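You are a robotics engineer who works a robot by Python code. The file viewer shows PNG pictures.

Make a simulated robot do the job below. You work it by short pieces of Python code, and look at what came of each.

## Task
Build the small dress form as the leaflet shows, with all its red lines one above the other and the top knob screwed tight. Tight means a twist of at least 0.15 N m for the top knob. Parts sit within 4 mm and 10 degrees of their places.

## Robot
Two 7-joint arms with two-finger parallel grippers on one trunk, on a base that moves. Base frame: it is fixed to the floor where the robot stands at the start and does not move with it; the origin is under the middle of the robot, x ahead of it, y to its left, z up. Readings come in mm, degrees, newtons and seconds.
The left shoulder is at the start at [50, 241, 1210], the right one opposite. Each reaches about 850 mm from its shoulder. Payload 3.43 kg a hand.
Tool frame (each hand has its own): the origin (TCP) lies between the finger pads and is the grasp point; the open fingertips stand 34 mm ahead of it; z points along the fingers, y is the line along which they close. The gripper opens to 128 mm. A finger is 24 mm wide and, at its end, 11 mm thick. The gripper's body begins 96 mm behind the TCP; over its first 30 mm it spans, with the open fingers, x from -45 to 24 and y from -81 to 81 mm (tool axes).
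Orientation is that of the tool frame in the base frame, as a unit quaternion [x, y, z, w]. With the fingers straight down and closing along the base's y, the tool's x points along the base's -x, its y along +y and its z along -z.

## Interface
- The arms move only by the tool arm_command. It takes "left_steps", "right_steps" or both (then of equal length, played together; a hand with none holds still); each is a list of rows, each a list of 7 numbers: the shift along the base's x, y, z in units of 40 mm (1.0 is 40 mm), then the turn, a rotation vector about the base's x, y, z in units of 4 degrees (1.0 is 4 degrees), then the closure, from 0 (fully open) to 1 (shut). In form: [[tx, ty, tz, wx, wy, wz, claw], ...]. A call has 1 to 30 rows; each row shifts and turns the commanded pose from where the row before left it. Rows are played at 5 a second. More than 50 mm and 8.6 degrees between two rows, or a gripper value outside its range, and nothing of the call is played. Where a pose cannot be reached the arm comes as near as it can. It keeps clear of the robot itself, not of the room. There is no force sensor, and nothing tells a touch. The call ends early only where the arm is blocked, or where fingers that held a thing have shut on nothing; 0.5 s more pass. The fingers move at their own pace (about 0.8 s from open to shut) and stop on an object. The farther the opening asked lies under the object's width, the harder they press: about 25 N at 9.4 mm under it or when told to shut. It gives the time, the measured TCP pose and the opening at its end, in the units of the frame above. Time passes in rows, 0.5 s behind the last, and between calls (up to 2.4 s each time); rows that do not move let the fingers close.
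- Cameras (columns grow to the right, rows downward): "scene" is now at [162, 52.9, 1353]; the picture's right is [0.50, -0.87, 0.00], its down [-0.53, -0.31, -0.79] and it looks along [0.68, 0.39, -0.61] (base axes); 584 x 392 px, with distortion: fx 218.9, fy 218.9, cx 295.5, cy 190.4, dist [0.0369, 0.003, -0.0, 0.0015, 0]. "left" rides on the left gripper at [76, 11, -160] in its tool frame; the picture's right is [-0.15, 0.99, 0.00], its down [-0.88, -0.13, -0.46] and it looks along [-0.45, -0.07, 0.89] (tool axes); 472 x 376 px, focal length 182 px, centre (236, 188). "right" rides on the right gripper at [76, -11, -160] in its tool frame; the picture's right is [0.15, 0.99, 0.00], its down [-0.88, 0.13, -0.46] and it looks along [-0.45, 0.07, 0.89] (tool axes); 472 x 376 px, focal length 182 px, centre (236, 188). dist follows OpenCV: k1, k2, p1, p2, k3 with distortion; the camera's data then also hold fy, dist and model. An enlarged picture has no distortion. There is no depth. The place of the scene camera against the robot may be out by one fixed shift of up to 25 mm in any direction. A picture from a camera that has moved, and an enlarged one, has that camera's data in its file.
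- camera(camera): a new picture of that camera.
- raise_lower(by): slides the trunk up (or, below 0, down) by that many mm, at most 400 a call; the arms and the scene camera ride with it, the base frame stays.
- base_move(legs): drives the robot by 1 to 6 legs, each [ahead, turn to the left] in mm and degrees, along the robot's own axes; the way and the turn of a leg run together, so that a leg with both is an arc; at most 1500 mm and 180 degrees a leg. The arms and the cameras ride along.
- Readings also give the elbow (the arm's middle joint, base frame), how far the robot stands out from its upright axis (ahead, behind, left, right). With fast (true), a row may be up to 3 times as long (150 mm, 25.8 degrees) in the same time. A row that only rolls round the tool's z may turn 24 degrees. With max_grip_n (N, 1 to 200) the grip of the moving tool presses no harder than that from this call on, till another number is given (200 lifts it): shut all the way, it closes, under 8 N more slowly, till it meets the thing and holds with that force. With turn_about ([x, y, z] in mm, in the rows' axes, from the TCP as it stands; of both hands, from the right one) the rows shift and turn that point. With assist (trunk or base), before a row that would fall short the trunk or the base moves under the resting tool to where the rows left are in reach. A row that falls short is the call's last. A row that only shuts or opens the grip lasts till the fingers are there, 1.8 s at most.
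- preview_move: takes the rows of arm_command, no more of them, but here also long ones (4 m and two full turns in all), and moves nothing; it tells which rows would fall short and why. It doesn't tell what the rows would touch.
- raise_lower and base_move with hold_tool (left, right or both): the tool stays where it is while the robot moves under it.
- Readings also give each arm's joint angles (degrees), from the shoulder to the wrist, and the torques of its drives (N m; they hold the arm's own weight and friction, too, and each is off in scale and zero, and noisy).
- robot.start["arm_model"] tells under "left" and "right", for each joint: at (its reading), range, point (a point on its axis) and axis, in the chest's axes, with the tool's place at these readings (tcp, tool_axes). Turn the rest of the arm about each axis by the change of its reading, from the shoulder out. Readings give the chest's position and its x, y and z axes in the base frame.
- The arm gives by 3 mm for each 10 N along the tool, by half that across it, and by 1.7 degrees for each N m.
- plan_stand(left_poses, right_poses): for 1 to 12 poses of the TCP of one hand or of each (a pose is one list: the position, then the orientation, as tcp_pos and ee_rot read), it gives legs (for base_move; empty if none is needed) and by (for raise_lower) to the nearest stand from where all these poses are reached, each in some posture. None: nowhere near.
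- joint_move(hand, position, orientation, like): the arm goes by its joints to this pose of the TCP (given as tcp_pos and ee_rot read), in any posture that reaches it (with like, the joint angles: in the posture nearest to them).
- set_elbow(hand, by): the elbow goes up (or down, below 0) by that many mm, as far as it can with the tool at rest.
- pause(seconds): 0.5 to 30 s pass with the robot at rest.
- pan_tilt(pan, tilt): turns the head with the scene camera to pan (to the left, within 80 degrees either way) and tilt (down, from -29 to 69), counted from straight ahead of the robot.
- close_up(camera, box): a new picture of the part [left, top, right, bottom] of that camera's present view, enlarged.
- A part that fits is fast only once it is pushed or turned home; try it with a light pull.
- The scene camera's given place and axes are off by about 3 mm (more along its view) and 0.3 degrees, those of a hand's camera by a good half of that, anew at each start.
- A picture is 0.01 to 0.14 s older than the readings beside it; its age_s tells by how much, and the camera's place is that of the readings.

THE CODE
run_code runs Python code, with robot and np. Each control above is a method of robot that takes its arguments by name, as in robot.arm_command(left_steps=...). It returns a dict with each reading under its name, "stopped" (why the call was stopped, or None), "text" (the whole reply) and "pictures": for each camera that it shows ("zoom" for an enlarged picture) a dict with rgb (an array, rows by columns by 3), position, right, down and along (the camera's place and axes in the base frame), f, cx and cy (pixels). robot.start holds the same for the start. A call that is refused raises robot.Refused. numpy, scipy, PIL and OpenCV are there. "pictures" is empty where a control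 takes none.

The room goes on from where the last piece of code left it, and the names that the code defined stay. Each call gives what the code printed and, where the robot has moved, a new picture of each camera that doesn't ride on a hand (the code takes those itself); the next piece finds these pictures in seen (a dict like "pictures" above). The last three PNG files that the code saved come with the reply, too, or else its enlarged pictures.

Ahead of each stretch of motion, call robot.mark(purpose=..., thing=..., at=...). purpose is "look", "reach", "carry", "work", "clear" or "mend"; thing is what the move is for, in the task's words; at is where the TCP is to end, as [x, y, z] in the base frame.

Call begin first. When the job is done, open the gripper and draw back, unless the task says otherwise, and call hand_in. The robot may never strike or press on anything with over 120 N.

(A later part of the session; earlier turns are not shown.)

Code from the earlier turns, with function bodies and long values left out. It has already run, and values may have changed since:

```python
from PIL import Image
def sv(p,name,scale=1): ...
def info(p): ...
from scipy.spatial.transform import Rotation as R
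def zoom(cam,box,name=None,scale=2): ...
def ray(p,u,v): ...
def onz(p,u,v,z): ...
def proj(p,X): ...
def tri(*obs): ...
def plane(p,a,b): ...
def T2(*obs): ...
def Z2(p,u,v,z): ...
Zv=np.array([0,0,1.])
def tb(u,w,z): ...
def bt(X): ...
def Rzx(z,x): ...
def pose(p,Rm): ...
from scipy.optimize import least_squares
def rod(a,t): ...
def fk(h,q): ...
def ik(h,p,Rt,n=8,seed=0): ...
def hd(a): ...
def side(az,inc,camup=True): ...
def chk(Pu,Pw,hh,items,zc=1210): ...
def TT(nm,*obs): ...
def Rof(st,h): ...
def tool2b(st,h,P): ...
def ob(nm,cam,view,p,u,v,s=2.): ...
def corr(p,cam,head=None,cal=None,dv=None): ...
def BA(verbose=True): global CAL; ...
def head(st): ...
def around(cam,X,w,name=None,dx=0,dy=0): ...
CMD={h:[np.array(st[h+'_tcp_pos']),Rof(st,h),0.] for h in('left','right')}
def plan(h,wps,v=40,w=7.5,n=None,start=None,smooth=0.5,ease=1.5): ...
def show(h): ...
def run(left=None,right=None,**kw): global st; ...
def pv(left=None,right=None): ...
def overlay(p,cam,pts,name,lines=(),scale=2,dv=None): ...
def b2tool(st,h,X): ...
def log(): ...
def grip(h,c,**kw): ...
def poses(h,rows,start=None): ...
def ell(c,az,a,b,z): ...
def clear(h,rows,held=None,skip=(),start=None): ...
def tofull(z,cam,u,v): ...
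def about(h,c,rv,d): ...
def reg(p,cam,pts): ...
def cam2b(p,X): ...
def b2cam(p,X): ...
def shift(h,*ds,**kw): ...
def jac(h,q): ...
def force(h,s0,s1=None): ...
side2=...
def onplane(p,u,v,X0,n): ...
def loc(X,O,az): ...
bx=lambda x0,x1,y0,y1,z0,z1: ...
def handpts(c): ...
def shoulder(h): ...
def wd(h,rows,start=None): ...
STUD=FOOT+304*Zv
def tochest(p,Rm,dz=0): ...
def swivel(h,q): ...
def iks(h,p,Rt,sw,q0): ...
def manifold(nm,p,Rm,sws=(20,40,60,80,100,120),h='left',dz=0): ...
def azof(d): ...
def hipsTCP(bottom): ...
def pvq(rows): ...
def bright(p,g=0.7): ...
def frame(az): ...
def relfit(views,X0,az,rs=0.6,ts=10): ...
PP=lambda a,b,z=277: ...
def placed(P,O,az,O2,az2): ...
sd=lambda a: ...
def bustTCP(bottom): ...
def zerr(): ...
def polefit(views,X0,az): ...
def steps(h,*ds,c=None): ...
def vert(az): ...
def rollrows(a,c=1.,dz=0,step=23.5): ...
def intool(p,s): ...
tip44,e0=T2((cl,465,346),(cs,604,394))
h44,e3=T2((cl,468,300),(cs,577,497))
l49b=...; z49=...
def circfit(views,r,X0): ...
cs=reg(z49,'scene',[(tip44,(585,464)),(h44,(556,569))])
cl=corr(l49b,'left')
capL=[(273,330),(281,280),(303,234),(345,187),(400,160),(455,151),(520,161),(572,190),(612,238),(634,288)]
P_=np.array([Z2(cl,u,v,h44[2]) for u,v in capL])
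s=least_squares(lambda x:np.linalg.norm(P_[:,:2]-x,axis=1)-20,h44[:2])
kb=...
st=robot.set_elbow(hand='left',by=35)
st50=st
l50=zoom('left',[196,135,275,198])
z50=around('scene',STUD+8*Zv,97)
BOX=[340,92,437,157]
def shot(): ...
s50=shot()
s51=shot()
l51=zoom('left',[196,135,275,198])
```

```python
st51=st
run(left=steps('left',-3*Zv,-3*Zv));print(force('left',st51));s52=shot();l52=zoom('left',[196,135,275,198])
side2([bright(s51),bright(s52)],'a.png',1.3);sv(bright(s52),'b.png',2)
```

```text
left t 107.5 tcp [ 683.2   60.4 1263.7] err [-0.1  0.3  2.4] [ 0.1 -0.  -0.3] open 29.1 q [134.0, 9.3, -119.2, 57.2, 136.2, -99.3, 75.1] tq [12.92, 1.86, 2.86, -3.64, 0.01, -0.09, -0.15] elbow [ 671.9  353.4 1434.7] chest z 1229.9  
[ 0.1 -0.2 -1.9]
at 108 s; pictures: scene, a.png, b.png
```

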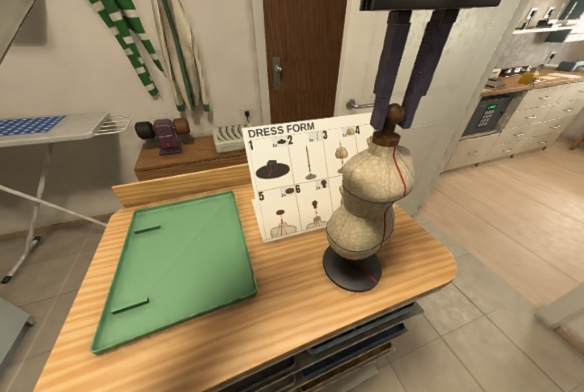

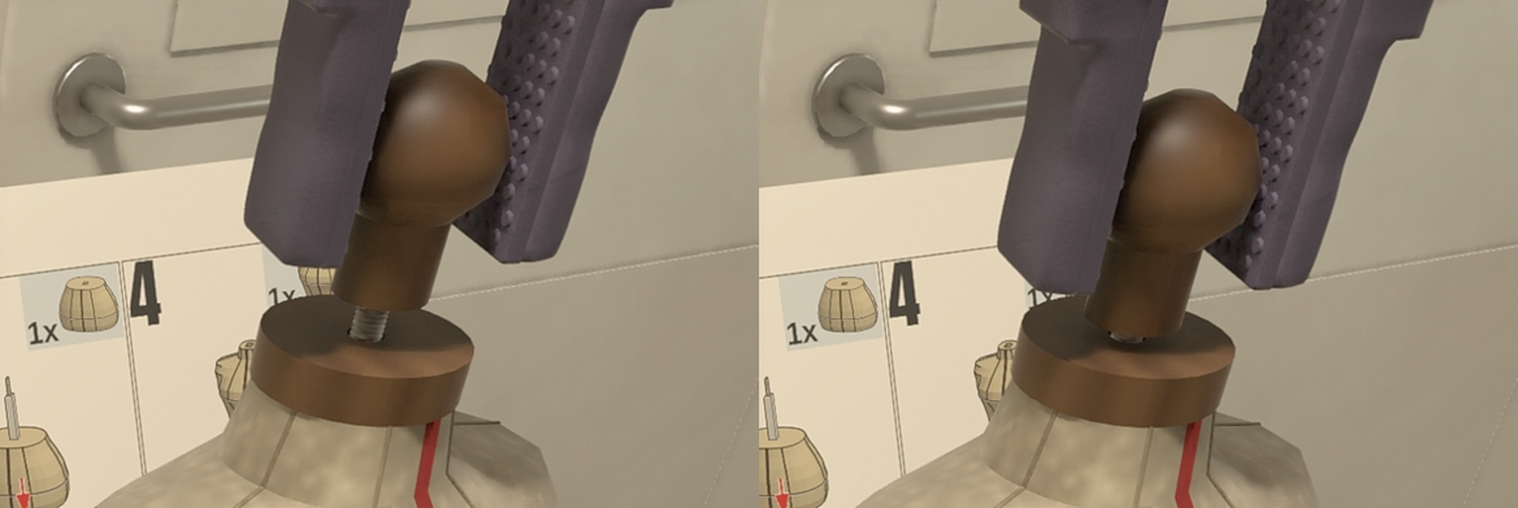

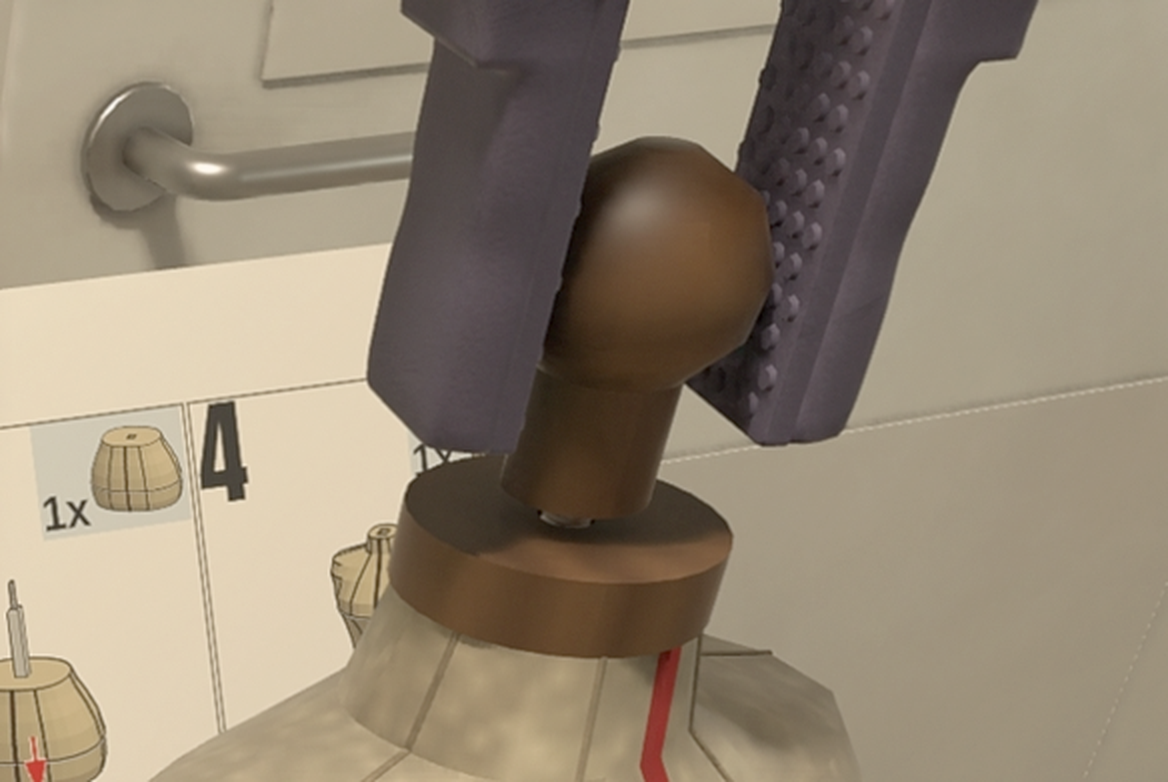

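```python
robot.mark(purpose='work',thing='top knob',at=(CMD['left'][0]-4*Zv).round(1).tolist())
def roll(a,dz=0,step=23.5,c=None,d=None):
    c=CMD['left'][2] if c is None else c;n=int(np.ceil(abs(a)/step));d=dz*Zv+(0 if d is None else d)
    return [[float(x) for x in d/n/40]+[0,0,-a/n/4,c]]*n,[CMD['left'][0]+d,R.from_euler('z',-a,degrees=True)*CMD['left'][1],c]
run(left=steps('left',-2.5*Zv));print(force('left',st51));s53=shot()
run(left=roll(50,step=12.5));print(force('left',st51));s54=shot();l54=zoom('left',[196,135,275,198])
def crop(p): return {'rgb':bright(p)['rgb'][40:370,160:430]}
side2([crop(p) for p in(s52,s53,s54)],'a.png',2);side2([bright(l52),bright(l54)],'b.png',1.3)
```

```text
left t 108.1 tcp [ 683.5   60.9 1263.2] err [0.2 0.8 4.4] [ 0.1 -0.1 -0.3] open 29.1 q [134.0, 9.3, -119.1, 57.3, 136.1, -99.2, 75.3] tq [11.11, 1.37, 2.23, -2.35, 0.05, 0.01, -0.11] elbow [ 671.1  355.6 1437.4] chest z 1230.7  
[-0.2 -0.5 -6.4]
left t 109.2 tcp [ 683.7   61.  1263.1] err [0.5 0.9 4.3] [-0.1 -0.1  0.2] open 29.1 q [130.6, 11.1, -111.4, 57.6, 129.5, -101.8, 28.6] tq [10.93, 1.23, 2.52, -2.08, -0.04, -0.01, -0.19] elbow [ 682.1  350.3 1425. ] chest z 1230.4  
[-0.5 -0.5 -6.6]
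at 109 s; pictures: scene, a.png, b.png
```

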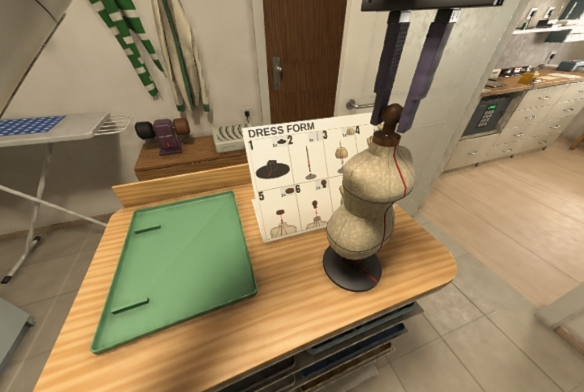

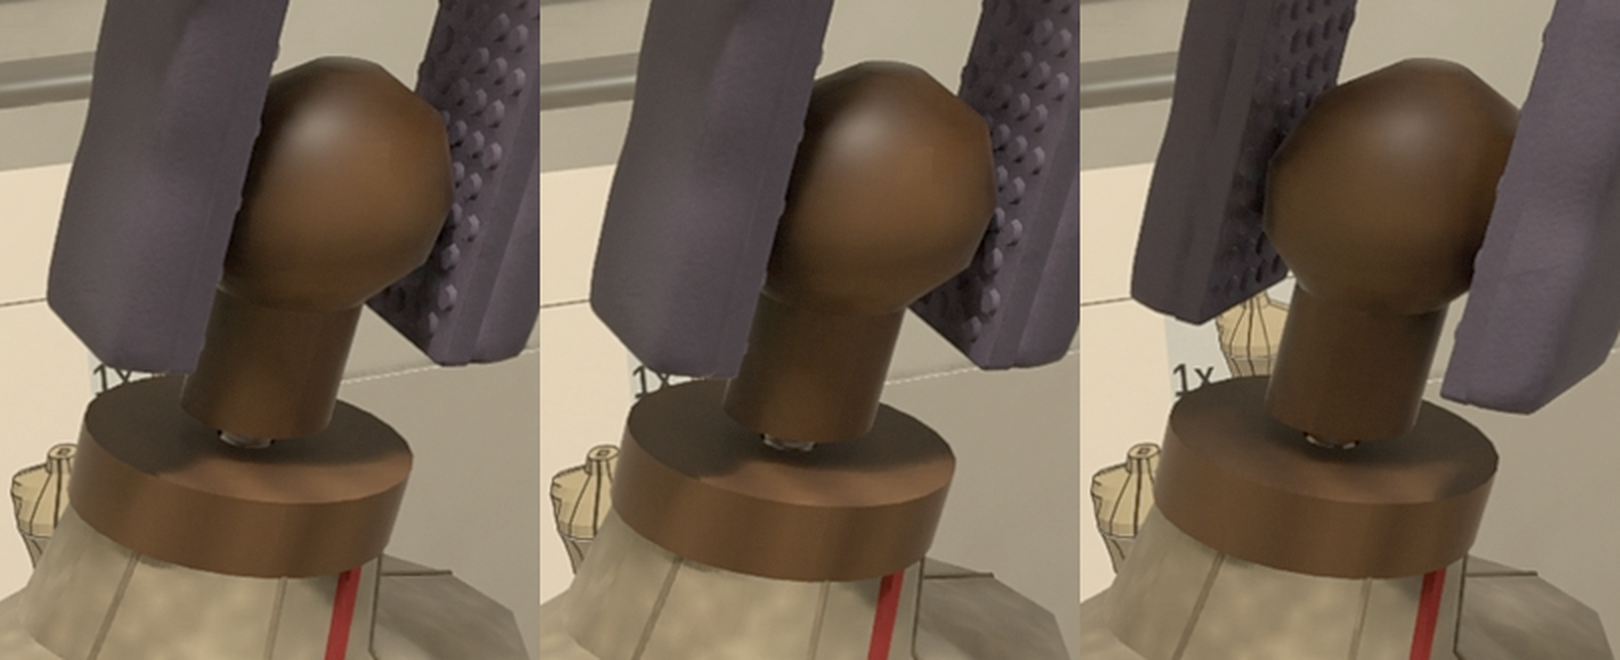

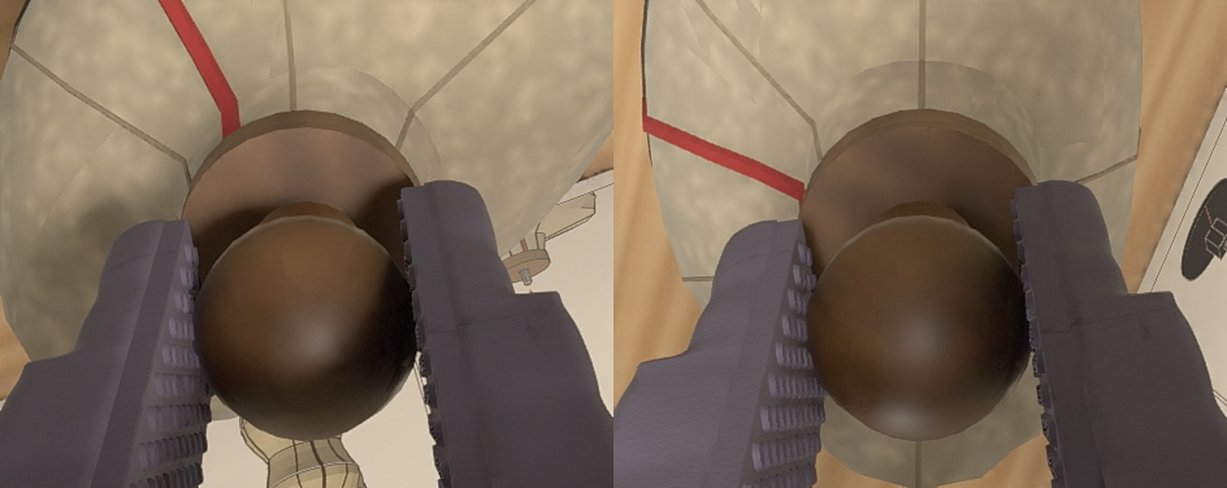

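```python
a=roll(55,step=11);CM=list(CMD['left']);CMD['left']=list(a[1]);b=roll(135,dz=-.4,step=20);CMD['left']=CM
pl=(a[0]+b[0],b[1]);t=pvq(pl[0]);print(t)
if t.startswith('every'):
    run(left=pl);print(force('left',st51));s55=shot();l55=zoom('left',[196,135,275,198])
    side2([crop(p) for p in(s53,s54,s55)],'a.png',2);side2([bright(l54),bright(l55)],'b.png',1.3);print([l for l in st['text'].split('\n') if 'allow' in l])
```

```text
every row is in reach
left t 112.0 tcp [ 682.9   61.3 1263.2] err [-0.4  1.2  4.8] [-0.1 -0.2 -0.2] open 29.1 q [121.6, 12.7, -92.7, 57.2, 114.2, -109.9, -156.8] tq [11.21, 0.2, 2.83, -1.29, 0.23, -0.06, -0.2] elbow [ 704.7  339.8 1389.9] chest z 1229.1  
[-2.6 -0.  -6.4]
["left joints allow a turn about the tool's z of: [10.0, -350.0]"]
at 112 s; pictures: scene, a.png, b.png
```

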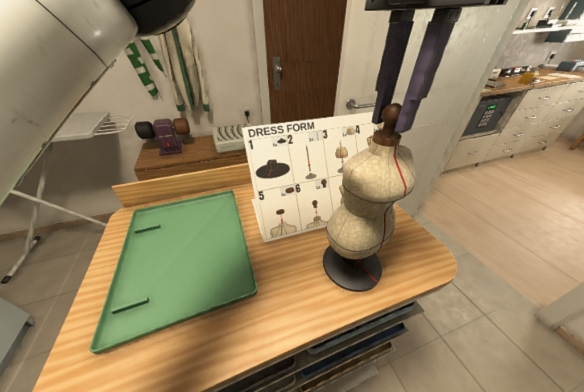

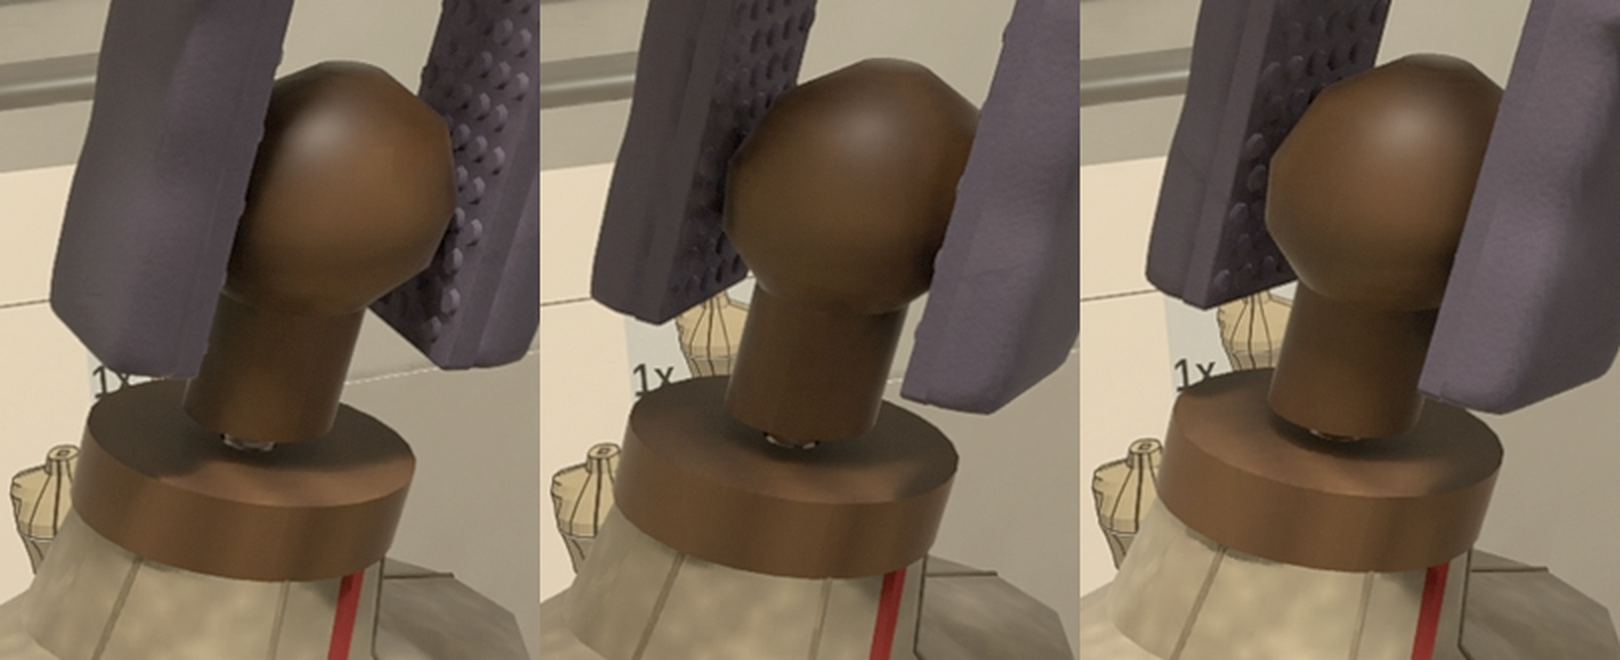

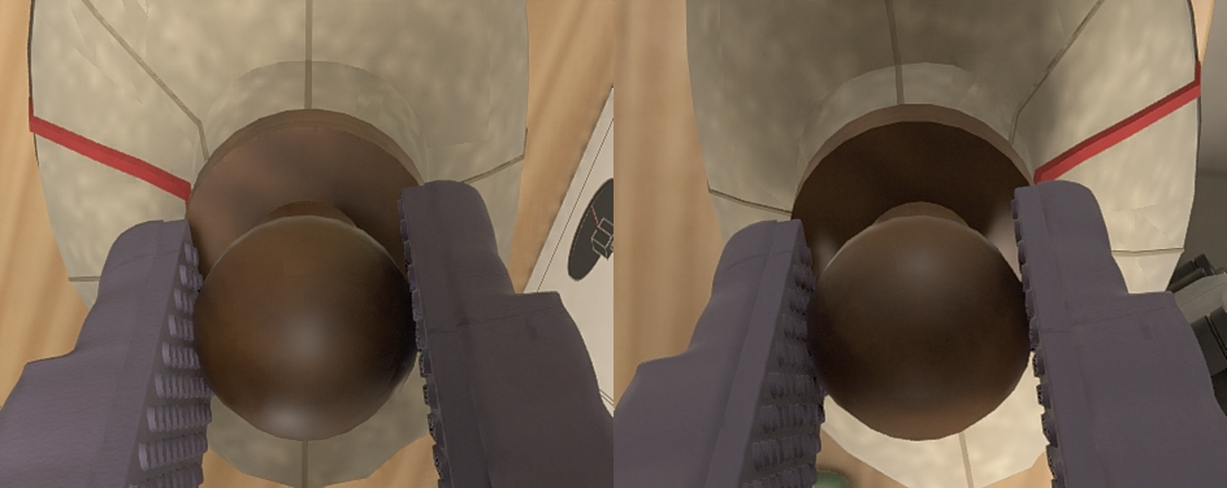

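```python
grip('left',0.66)
pl=roll(-330);t=pvq(pl[0]);print(t)
if t.startswith('every'):
    run(left=pl);st56=st;s56=shot();l56=zoom('left',[196,135,275,198]);sv(bright(s56),'a.png',2);side2([bright(l54),bright(l56)],'b.png',1.3)
```

```text
left t 112.8 tcp [ 683.8   60.7 1259.5] err [0.6 0.6 1.1] [ 0.  -0.2 -0.2] open 43.3 q [121.4, 13.0, -92.7, 57.9, 114.2, -109.6, -156.5] tq [14.41, 1.57, 4.23, -1.71, 0.01, -0.05, -0.15] elbow [ 707.   341.3 1385.7] chest z 1229.1  
every row is in reach
left t 116.1 tcp [ 685.5   60.  1260.1] err [ 2.3 -0.1  1.7] [-0.1  0.1  0.1] open 43.3 q [136.3, 8.2, -124.8, 57.9, 141.0, -96.6, 163.5] tq [14.1, 1.64, 2.66, -3.94, 0.12, -0.19, -0.12] elbow [ 664.   354.9 1446. ] chest z 1229.5
at 116 s; pictures: scene, a.png, b.png
```

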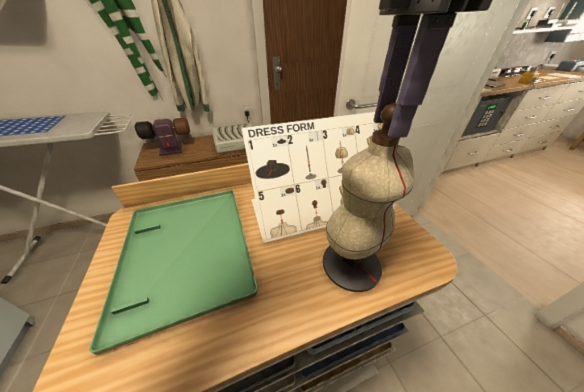

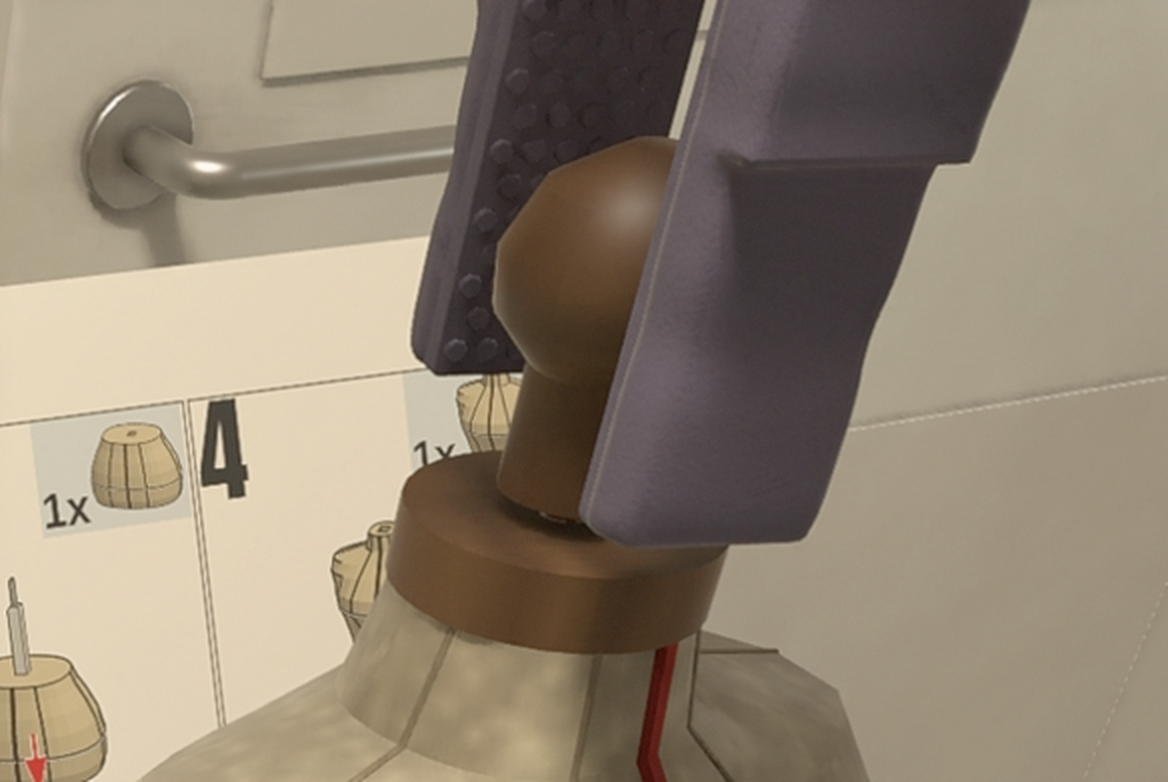

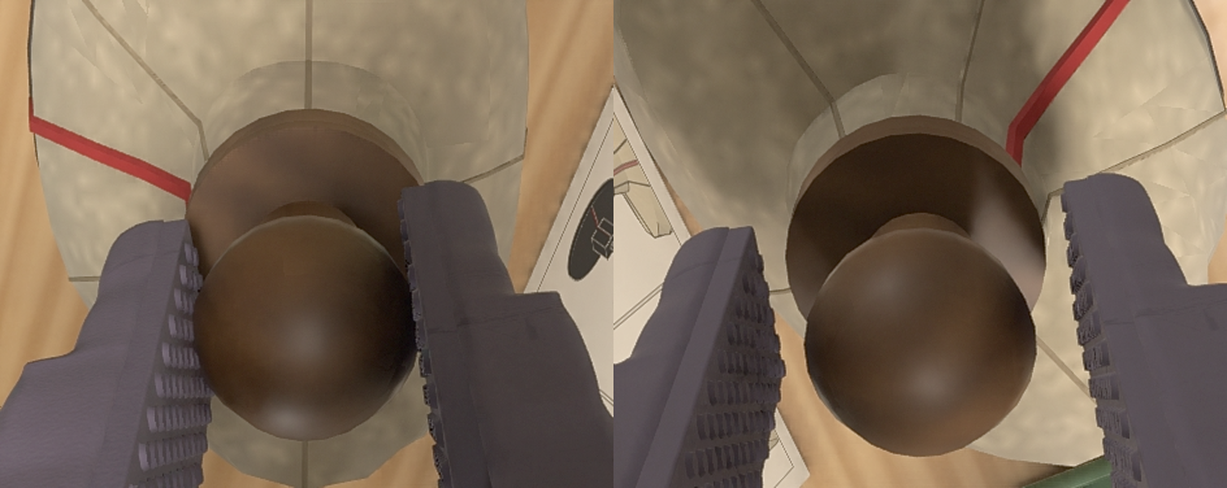

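```python
FB=[300,215,412,300]
f56=zoom('scene',FB)
grip('left',1.0,max_grip_n=12);l57=zoom('left',[196,135,275,198])
run(left=roll(330,dz=-1.0));print(force('left',st51));s58=shot();l58=zoom('left',[196,135,275,198]);f58=zoom('scene',FB)
side2([crop(p) for p in(s54,s55,s58)],'a.png',2);side2([bright(l57,.55),bright(l58,.55)],'b.png',1.3);side2([bright(f56),bright(f58)],'c.png',1.2)
```

```text
left t 118.0 tcp [ 685.4   60.2 1260.1] err [2.1 0.  1.7] [-0.1  0.1  0.1] open 29.5 q [136.3, 8.2, -124.7, 57.9, 141.0, -96.7, 163.5] tq [13.52, 1.83, 2.72, -4.39, 0.04, -0.09, -0.15] elbow [ 664.   354.9 1446. ] chest z 1229.5  
left t 121.4 tcp [ 684.3   60.8 1257.6] err [1.  0.7 0.2] [ 0.  -0.2 -0.2] open 29.5 q [120.4, 13.3, -90.9, 58.3, 112.8, -110.2, -156.0] tq [12.72, 1.09, 3.83, -1.64, 0.0, -0.2, -0.19] elbow [ 710.   338.1 1381.9] chest z 1229.9  
[-1.7  0.5 -2.4]
at 121 s; pictures: scene, a.png, b.png, c.png
```

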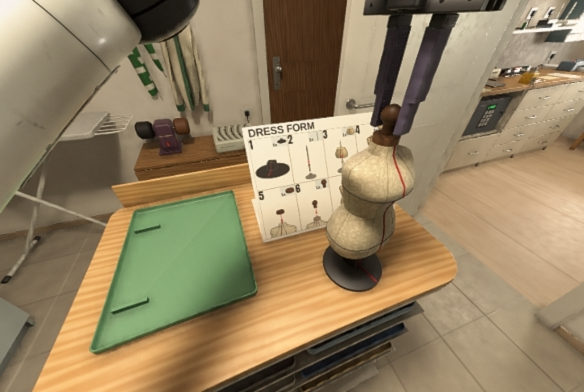

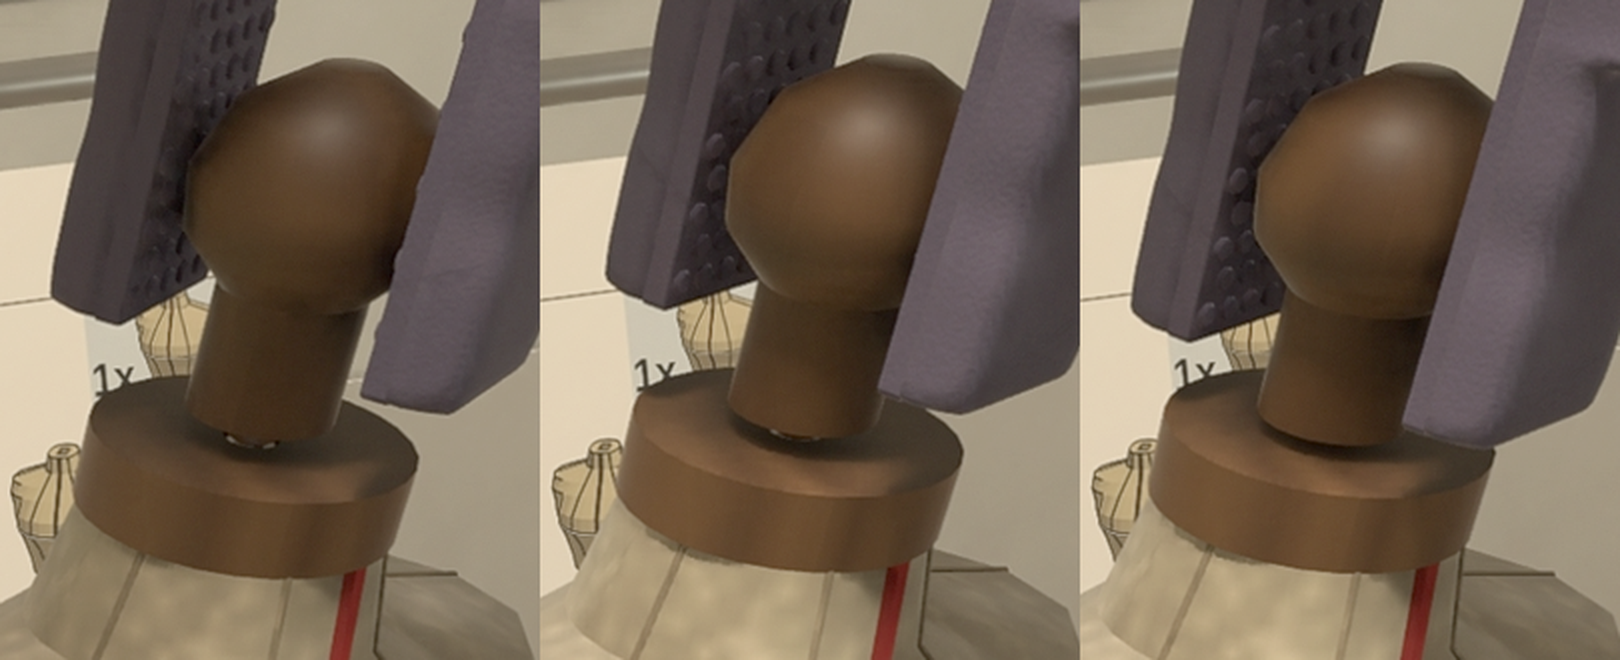

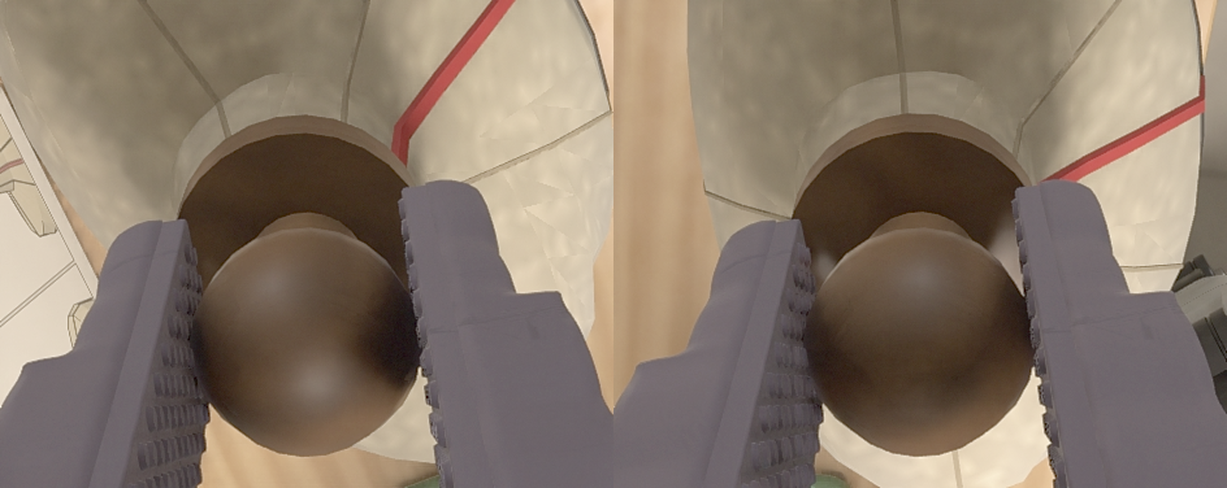

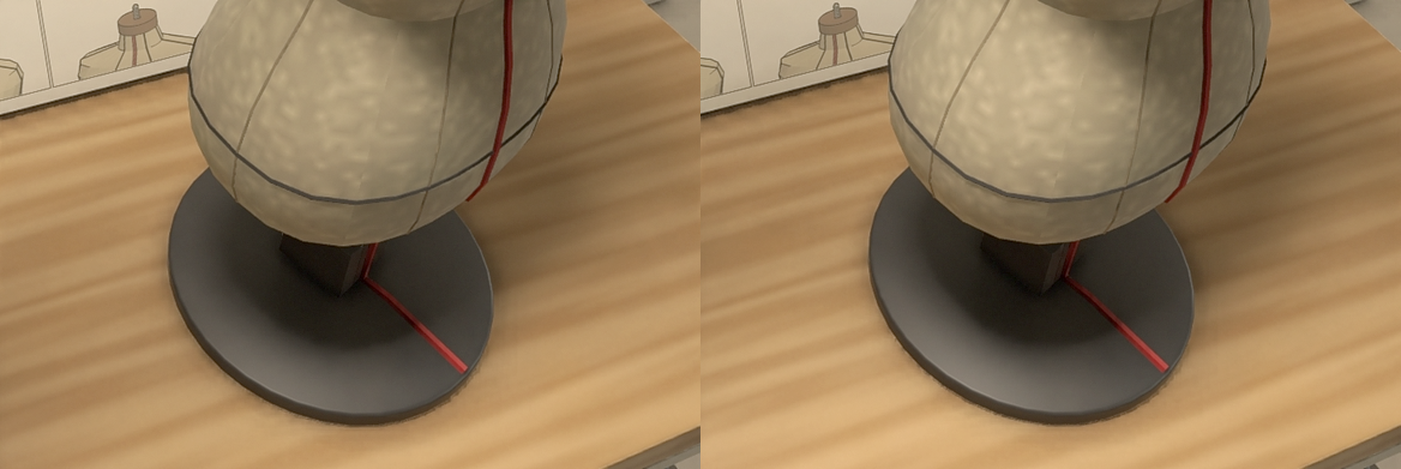

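```python
grip('left',0.66)
run(left=roll(-330));st59=st
grip('left',1.0);l59=zoom('left',[196,135,275,198])
run(left=roll(330,dz=-1.2));print(force('left',st51));s60=shot();l60=zoom('left',[196,135,275,198]);f60=zoom('scene',FB)
side2([crop(p) for p in(s55,s58,s60)],'a.png',2);side2([bright(l59,.55),bright(l60,.55)],'b.png',1.3);side2([bright(f56),bright(f60)],'c.png',1.2)
c=corr(s60,'scene',head(st));t=np.linspace(0,2*np.pi,361);Cc=np.stack([np.cos(t),np.sin(t),0*t],1)
for g in(0,1,2): print(g,2*(proj(c,h44+20*Cc)[:,1].max()-proj(c,h44+g*Zv+8.9*Cc)[:,1].max()))
```

```text
left t 122.2 tcp [ 684.1   61.6 1257.3] err [ 0.9  1.4 -0.1] [ 0.1 -0.2 -0.3] open 43.8 q [120.3, 13.4, -90.9, 58.5, 112.7, -110.1, -156.0] tq [14.48, 1.59, 3.99, -1.75, 0.02, -0.05, -0.09] elbow [ 710.   338.1 1381.9] chest z 1229.9  
left t 126.0 tcp [ 684.    60.5 1258.7] err [0.8 0.3 1.3] [-0.1  0.1 -0.1] open 43.8 q [135.4, 8.7, -123.1, 58.3, 139.4, -97.0, 164.3] tq [13.48, 1.41, 3.15, -4.06, 0.05, -0.02, -0.19] elbow [ 667.8  355.  1442.1] chest z 1230.8  
left t 127.9 tcp [ 683.8   60.4 1258.7] err [0.5 0.3 1.3] [-0.1  0.1 -0.1] open 29.6 q [135.4, 8.7, -123.1, 58.3, 139.4, -97.0, 164.3] tq [13.54, 1.85, 2.84, -4.13, 0.07, -0.1, -0.14] elbow [ 667.8  355.  1442.1] chest z 1230.8  
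left t 131.4 tcp [ 684.    59.9 1258. ] err [ 0.7 -0.3  1.8] [-0.2 -0.2 -0.3] open 29.5 q [119.3, 13.5, -89.2, 58.7, 111.2, -110.7, -155.5] tq [14.39, 1.4, 4.34, -1.44, -0.03, -0.15, -0.17] elbow [ 712.4  338.3 1381.1] chest z 1230.8  
[-1.8  0.4  0.5]
0 38.57648109362424
1 46.13075032197105
2 53.713094021175266
at 131 s; pictures: scene, a.png, b.png, c.png
```

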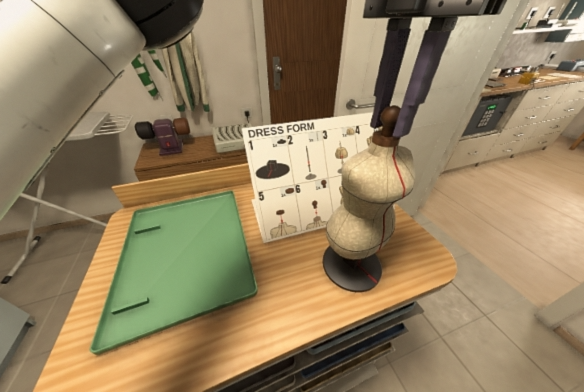

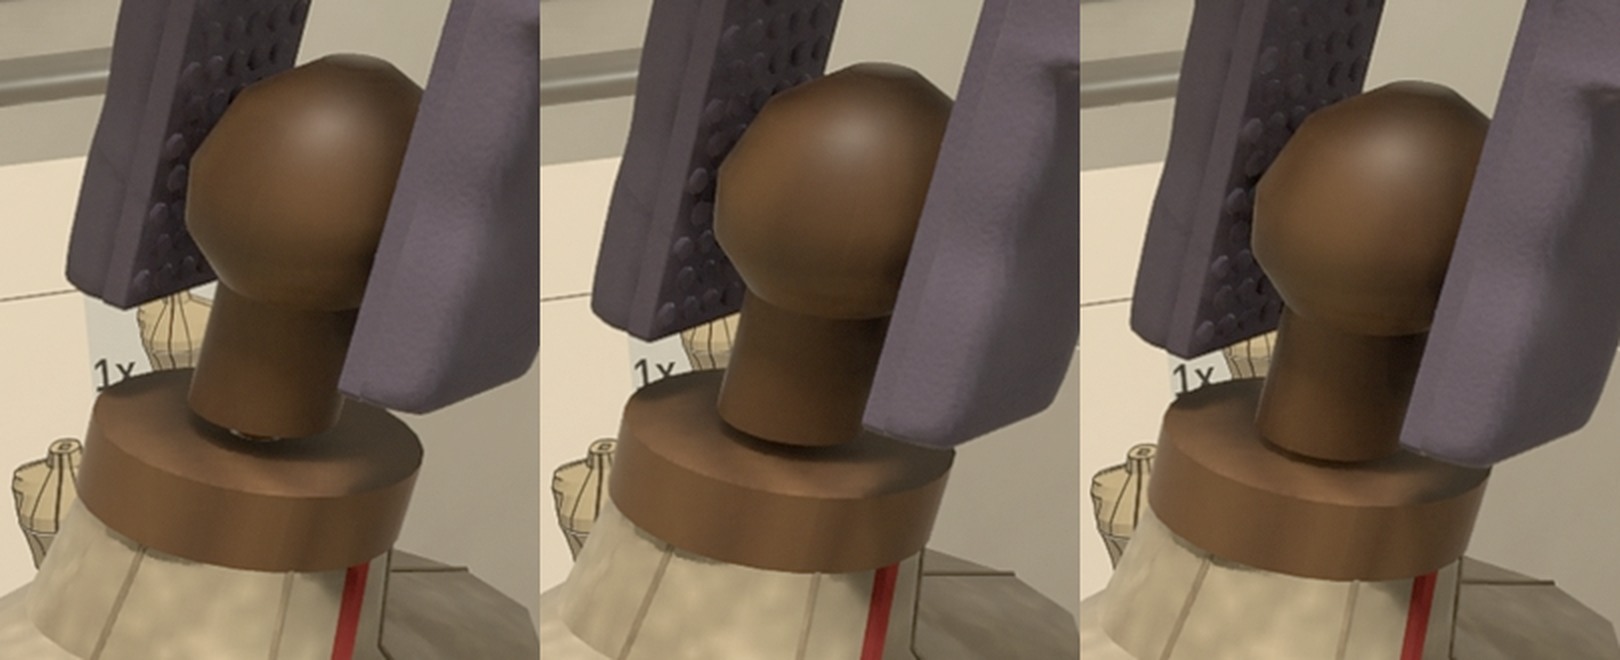

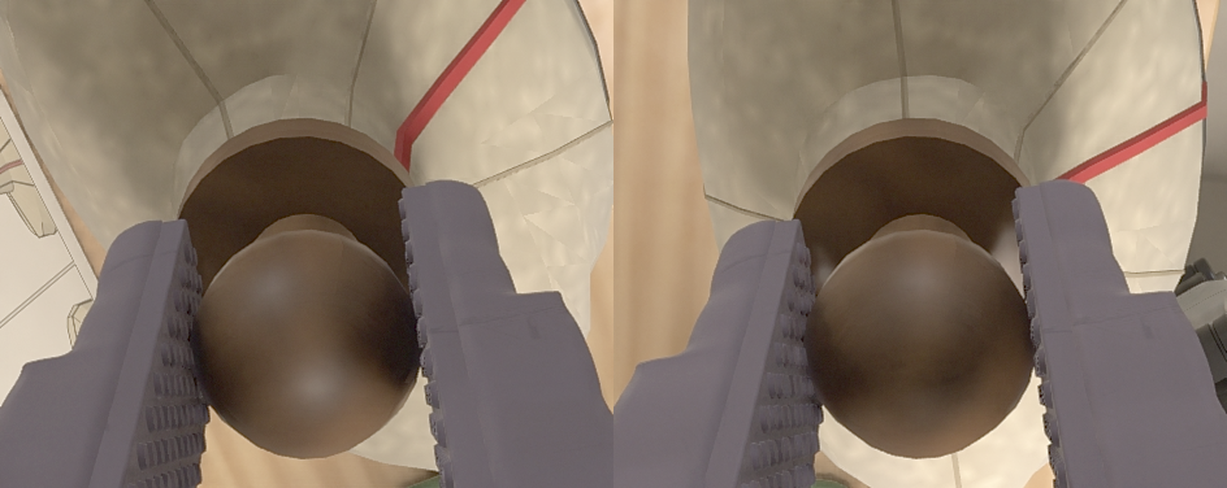

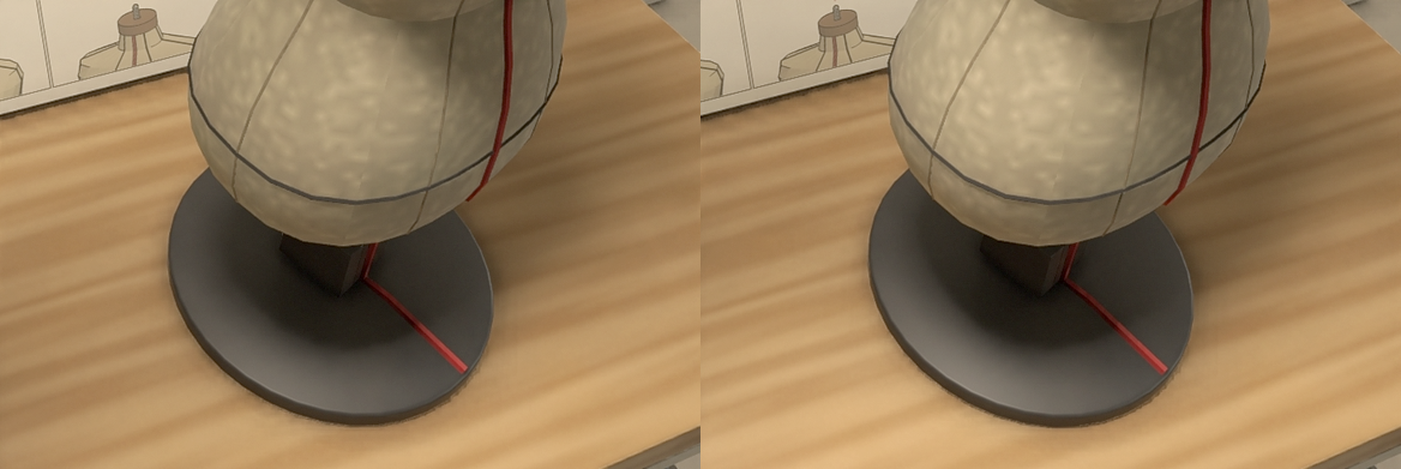

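```python
def footmark(p):
    a=np.asarray(p['rgb']).astype(float);m=(a[...,0]>1.9*a[...,1])&(a[...,0]>70)&(a[...,0]>1.9*a[...,2]);m[:270]=0;m[:,:330]=0;m[325:]=0;m[:,415:]=0
    ys,xs=np.nonzero(m);return np.round([xs.mean(),ys.mean()],1)
print(footmark(f56),footmark(f58),footmark(f60))
grip('left',0.66)
run(left=roll(-330));st61=st
grip('left',1.0);l61=zoom('left',[196,135,275,198]);fm0=footmark(zoom('scene',FB))
T0=-0.15;tot=0;hist=[]
for a in [90]+[23]*9:
    run(left=roll(a,dz=-1.25*a/360-(0.8 if a==90 else 0),step=23.5 if a==90 else 12));tot+=a
    tq=T0-st['left_joint torques'][6];fm=footmark(zoom('scene',FB));print('   turned',tot,'twist',round(tq,2),'foot mark',fm);hist.append((tot,tq,shot(),zoom('left',[196,135,275,198])))
    if tq>0.15 or st['stopped'] or np.abs(fm-fm0).max()>3: break
side2([crop(p) for p in(s60,hist[-1][2])],'a.png',2);side2([bright(l61,.55),bright(hist[-1][3],.55)],'b.png',1.3);side2([bright(f60),bright(zoom('scene',FB))],'c.png',1.2)
```

```text
[370.8 292.5] [370.9 291.5] [369.9 293.1]
left t 132.1 tcp [ 684.1   59.9 1258. ] err [ 0.8 -0.2  1.8] [-0.2 -0.2 -0.3] open 43.6 q [119.2, 13.5, -89.2, 58.7, 111.2, -110.7, -155.6] tq [14.79, 0.51, 4.05, -1.61, 0.03, -0.08, -0.11] elbow [ 712.4  338.3 1381.1] chest z 1230.7  
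left t 135.7 tcp [ 684.3   61.4 1256. ] err [ 1.1  1.3 -0.2] [0.1 0.2 0.1] open 43.6 q [136.9, 7.9, -126.8, 58.7, 142.6, -95.5, 163.1] tq [14.16, 2.16, 2.98, -4.26, 0.05, -0.01, -0.12] elbow [ 660.5  358.2 1447.2] chest z 1230.4  
left t 137.4 tcp [ 684.    61.5 1256.2] err [0.8 1.4 0. ] [ 0.   0.2 -0.1] open 29.5 q [136.9, 7.9, -126.6, 58.7, 142.5, -95.5, 162.8] tq [13.46, 2.08, 2.7, -4.47, 0.03, -0.12, -0.15] elbow [ 663.9  355.1 1447.1] chest z 1230.4  
left t 138.6 tcp [ 683.9   60.8 1255.5] err [0.6 0.7 0.4] [ 0.2 -0.1 -0.1] open 29.5 q [129.5, 11.4, -110.3, 58.2, 128.4, -101.8, 78.9] tq [14.32, 1.85, 3.57, -3.07, 0.05, 0.19, -0.12] elbow [ 686.2  350.2 1420.3] chest z 1228.6  
   turned 90 twist -0.03 foot mark [371.  292.4]
left t 139.5 tcp [ 683.9   61.3 1256.1] err [0.6 1.2 1.1] [ 0.  -0.3 -0.3] open 29.5 q [128.1, 12.2, -107.1, 58.8, 125.7, -102.8, 57.0] tq [13.93, 1.25, 4.06, -3.22, -0.07, -0.17, -0.19] elbow [ 692.2  352.3 1411.8] chest z 1228.6  
   turned 113 twist 0.04 foot mark [370.9 292.2]
left t 140.3 tcp [ 683.9   61.4 1256.1] err [0.7 1.3 1.2] [ 0.  -0.2  0. ] open 29.5 q [126.6, 12.8, -104.0, 59.1, 123.2, -104.0, 35.3] tq [12.74, 1.57, 3.71, -2.4, -0.02, -0.14, -0.21] elbow [ 698.3  349.6 1405.9] chest z 1228.8  
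   turned 136 twist 0.06 foot mark [370.8 292.4]
left t 141.2 tcp [ 684.4   61.5 1256. ] err [1.2 1.4 1.2] [-0.1 -0.1 -0.1] open 29.5 q [125.3, 13.1, -101.3, 58.9, 121.1, -105.2, 12.7] tq [13.93, 1.57, 4.04, -2.27, -0.05, -0.12, -0.2] elbow [ 702.6  349.4 1401.8] chest z 1228.7  
   turned 159 twist 0.05 foot mark [370.9 292.4]
left t 141.9 tcp [ 683.2   61.8 1256.9] err [-0.1  1.7  2.1] [ 0.   0.  -0.1] open 29.5 q [123.9, 13.2, -98.7, 58.7, 118.9, -106.4, -9.6] tq [14.07, 0.68, 4.18, -2.16, -0.08, -0.19, -0.17] elbow [ 702.5  344.  1398.7] chest z 1228.8  
   turned 182 twist 0.02 foot mark [370.9 292.5]
left t 142.6 tcp [ 683.2   61.7 1256.9] err [0.  1.5 2.2] [-0.   0.1 -0.1] open 29.5 q [122.9, 13.2, -96.6, 58.5, 117.3, -107.5, -32.3] tq [14.04, 1.74, 4.4, -2.18, -0.08, -0.15, -0.18] elbow [ 707.8  345.2 1394. ] chest z 1228.5  
   turned 205 twist 0.03 foot mark [371.  291.6]
left t 143.4 tcp [ 683.2   61.7 1256.8] err [0.  1.5 2.2] [ 0.1  0.  -0.2] open 29.5 q [120.9, 13.4, -92.6, 58.4, 114.1, -109.3, -54.4] tq [14.28, 1.59, 4.4, -2.07, -0.06, -0.15, -0.18] elbow [ 708.5  339.3 1386.9] chest z 1228.6  
   turned 228 twist 0.03 foot mark [370.8 291.5]
left t 144.1 tcp [ 682.7   62.  1256.8] err [-0.5  1.9  2.3] [ 0.   0.  -0.1] open 29.5 q [121.1, 13.5, -93.2, 58.9, 114.5, -108.9, -77.1] tq [14.01, 1.35, 4.38, -2.15, -0.04, -0.16, -0.17] elbow [ 710.9  343.5 1386.2] chest z 1230.2  
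   turned 251 twist 0.02 foot mark [370.8 293.5]
left t 144.8 tcp [ 683.    62.1 1256.7] err [-0.2  2.   2.3] [ 0.1 -0.1 -0.1] open 29.5 q [121.6, 13.6, -94.3, 59.1, 115.3, -108.3, -100.4] tq [13.87, 1.49, 4.38, -2.03, -0.05, -0.2, -0.21] elbow [ 709.   344.2 1391.2] chest z 1230.6  
   turned 274 twist 0.06 foot mark [370.1 293.6]
left t 145.7 tcp [ 685.1   61.3 1256.9] err [1.9 1.2 2.5] [ 0.2  0.  -0.1] open 29.5 q [120.7, 13.5, -92.4, 58.8, 113.8, -109.3, -123.1] tq [14.37, 1.18, 4.14, -1.69, 0.02, -0.06, -0.08] elbow [ 710.7  341.8 1384. ] chest z 1230.0  
   turned 297 twist -0.07 foot mark [370.8 293.1]
at 146 s; pictures: scene, a.png, b.png, c.png
```

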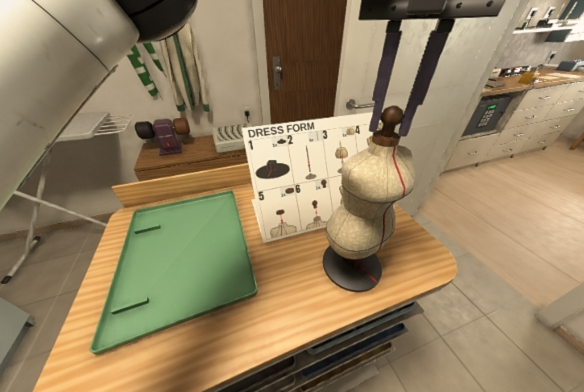

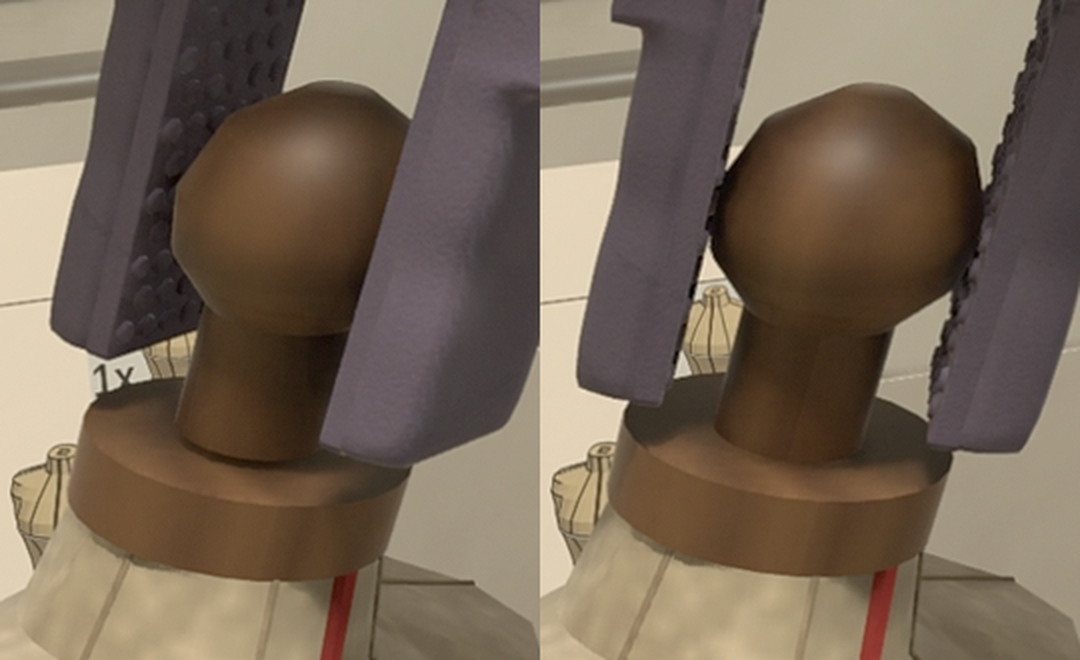

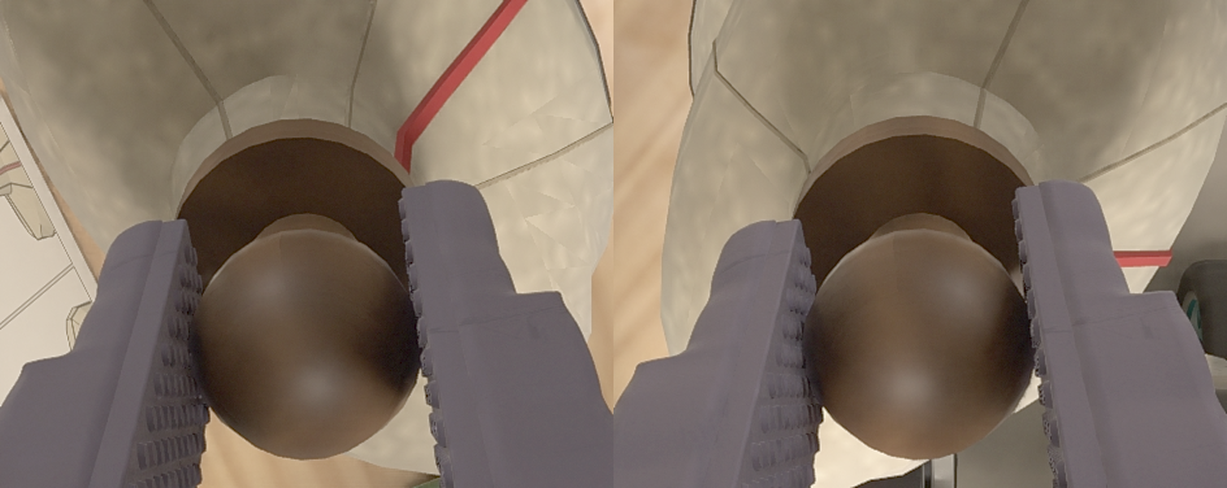

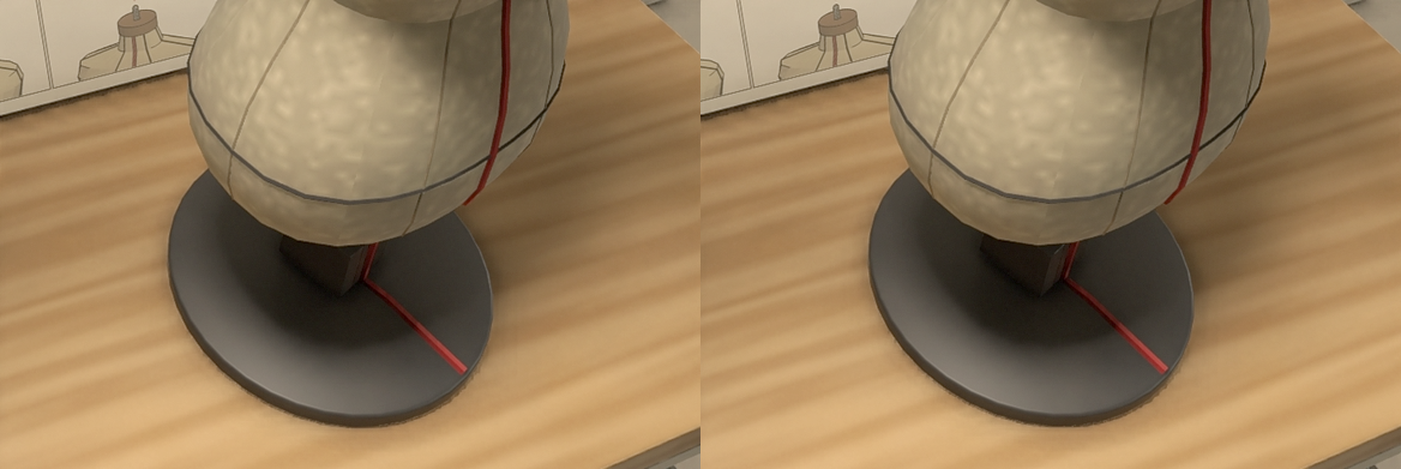

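```python
from scipy.ndimage import gaussian_filter
def grain(p,box=(150,160,325,360)):
    a=np.asarray(p['rgb']).astype(float)[box[1]:box[3],box[0]:box[2]];g=np.log(a[...,0]-0.9*a[...,2]+6).clip(0);g=np.nan_to_num(g)
    h=gaussian_filter(g,1.6)-gaussian_filter(g,9);return np.clip(128+h*1500,0,255).astype(np.uint8)
ims=[grain(l61)]+[grain(h[3]) for h in hist]+[grain(l60)]
Image.fromarray(np.vstack([np.hstack(ims[:4]),np.hstack(ims[4:8]),np.hstack(ims[8:12])])).resize((1400,1200),Image.BICUBIC).save('a.png')
ims=[bright(h[2])['rgb'][190:330,180:380] for h in hist]
Image.fromarray(np.vstack([np.hstack(ims[:5]),np.hstack(ims[5:])])).resize((1800,504),Image.LANCZOS).save('b.png')
print([k for k in robot.camera(camera='left')])
```

```text
['stopped', 'text', 'taken', 'pictures']
at 146 s; pictures: a.png, b.png
```

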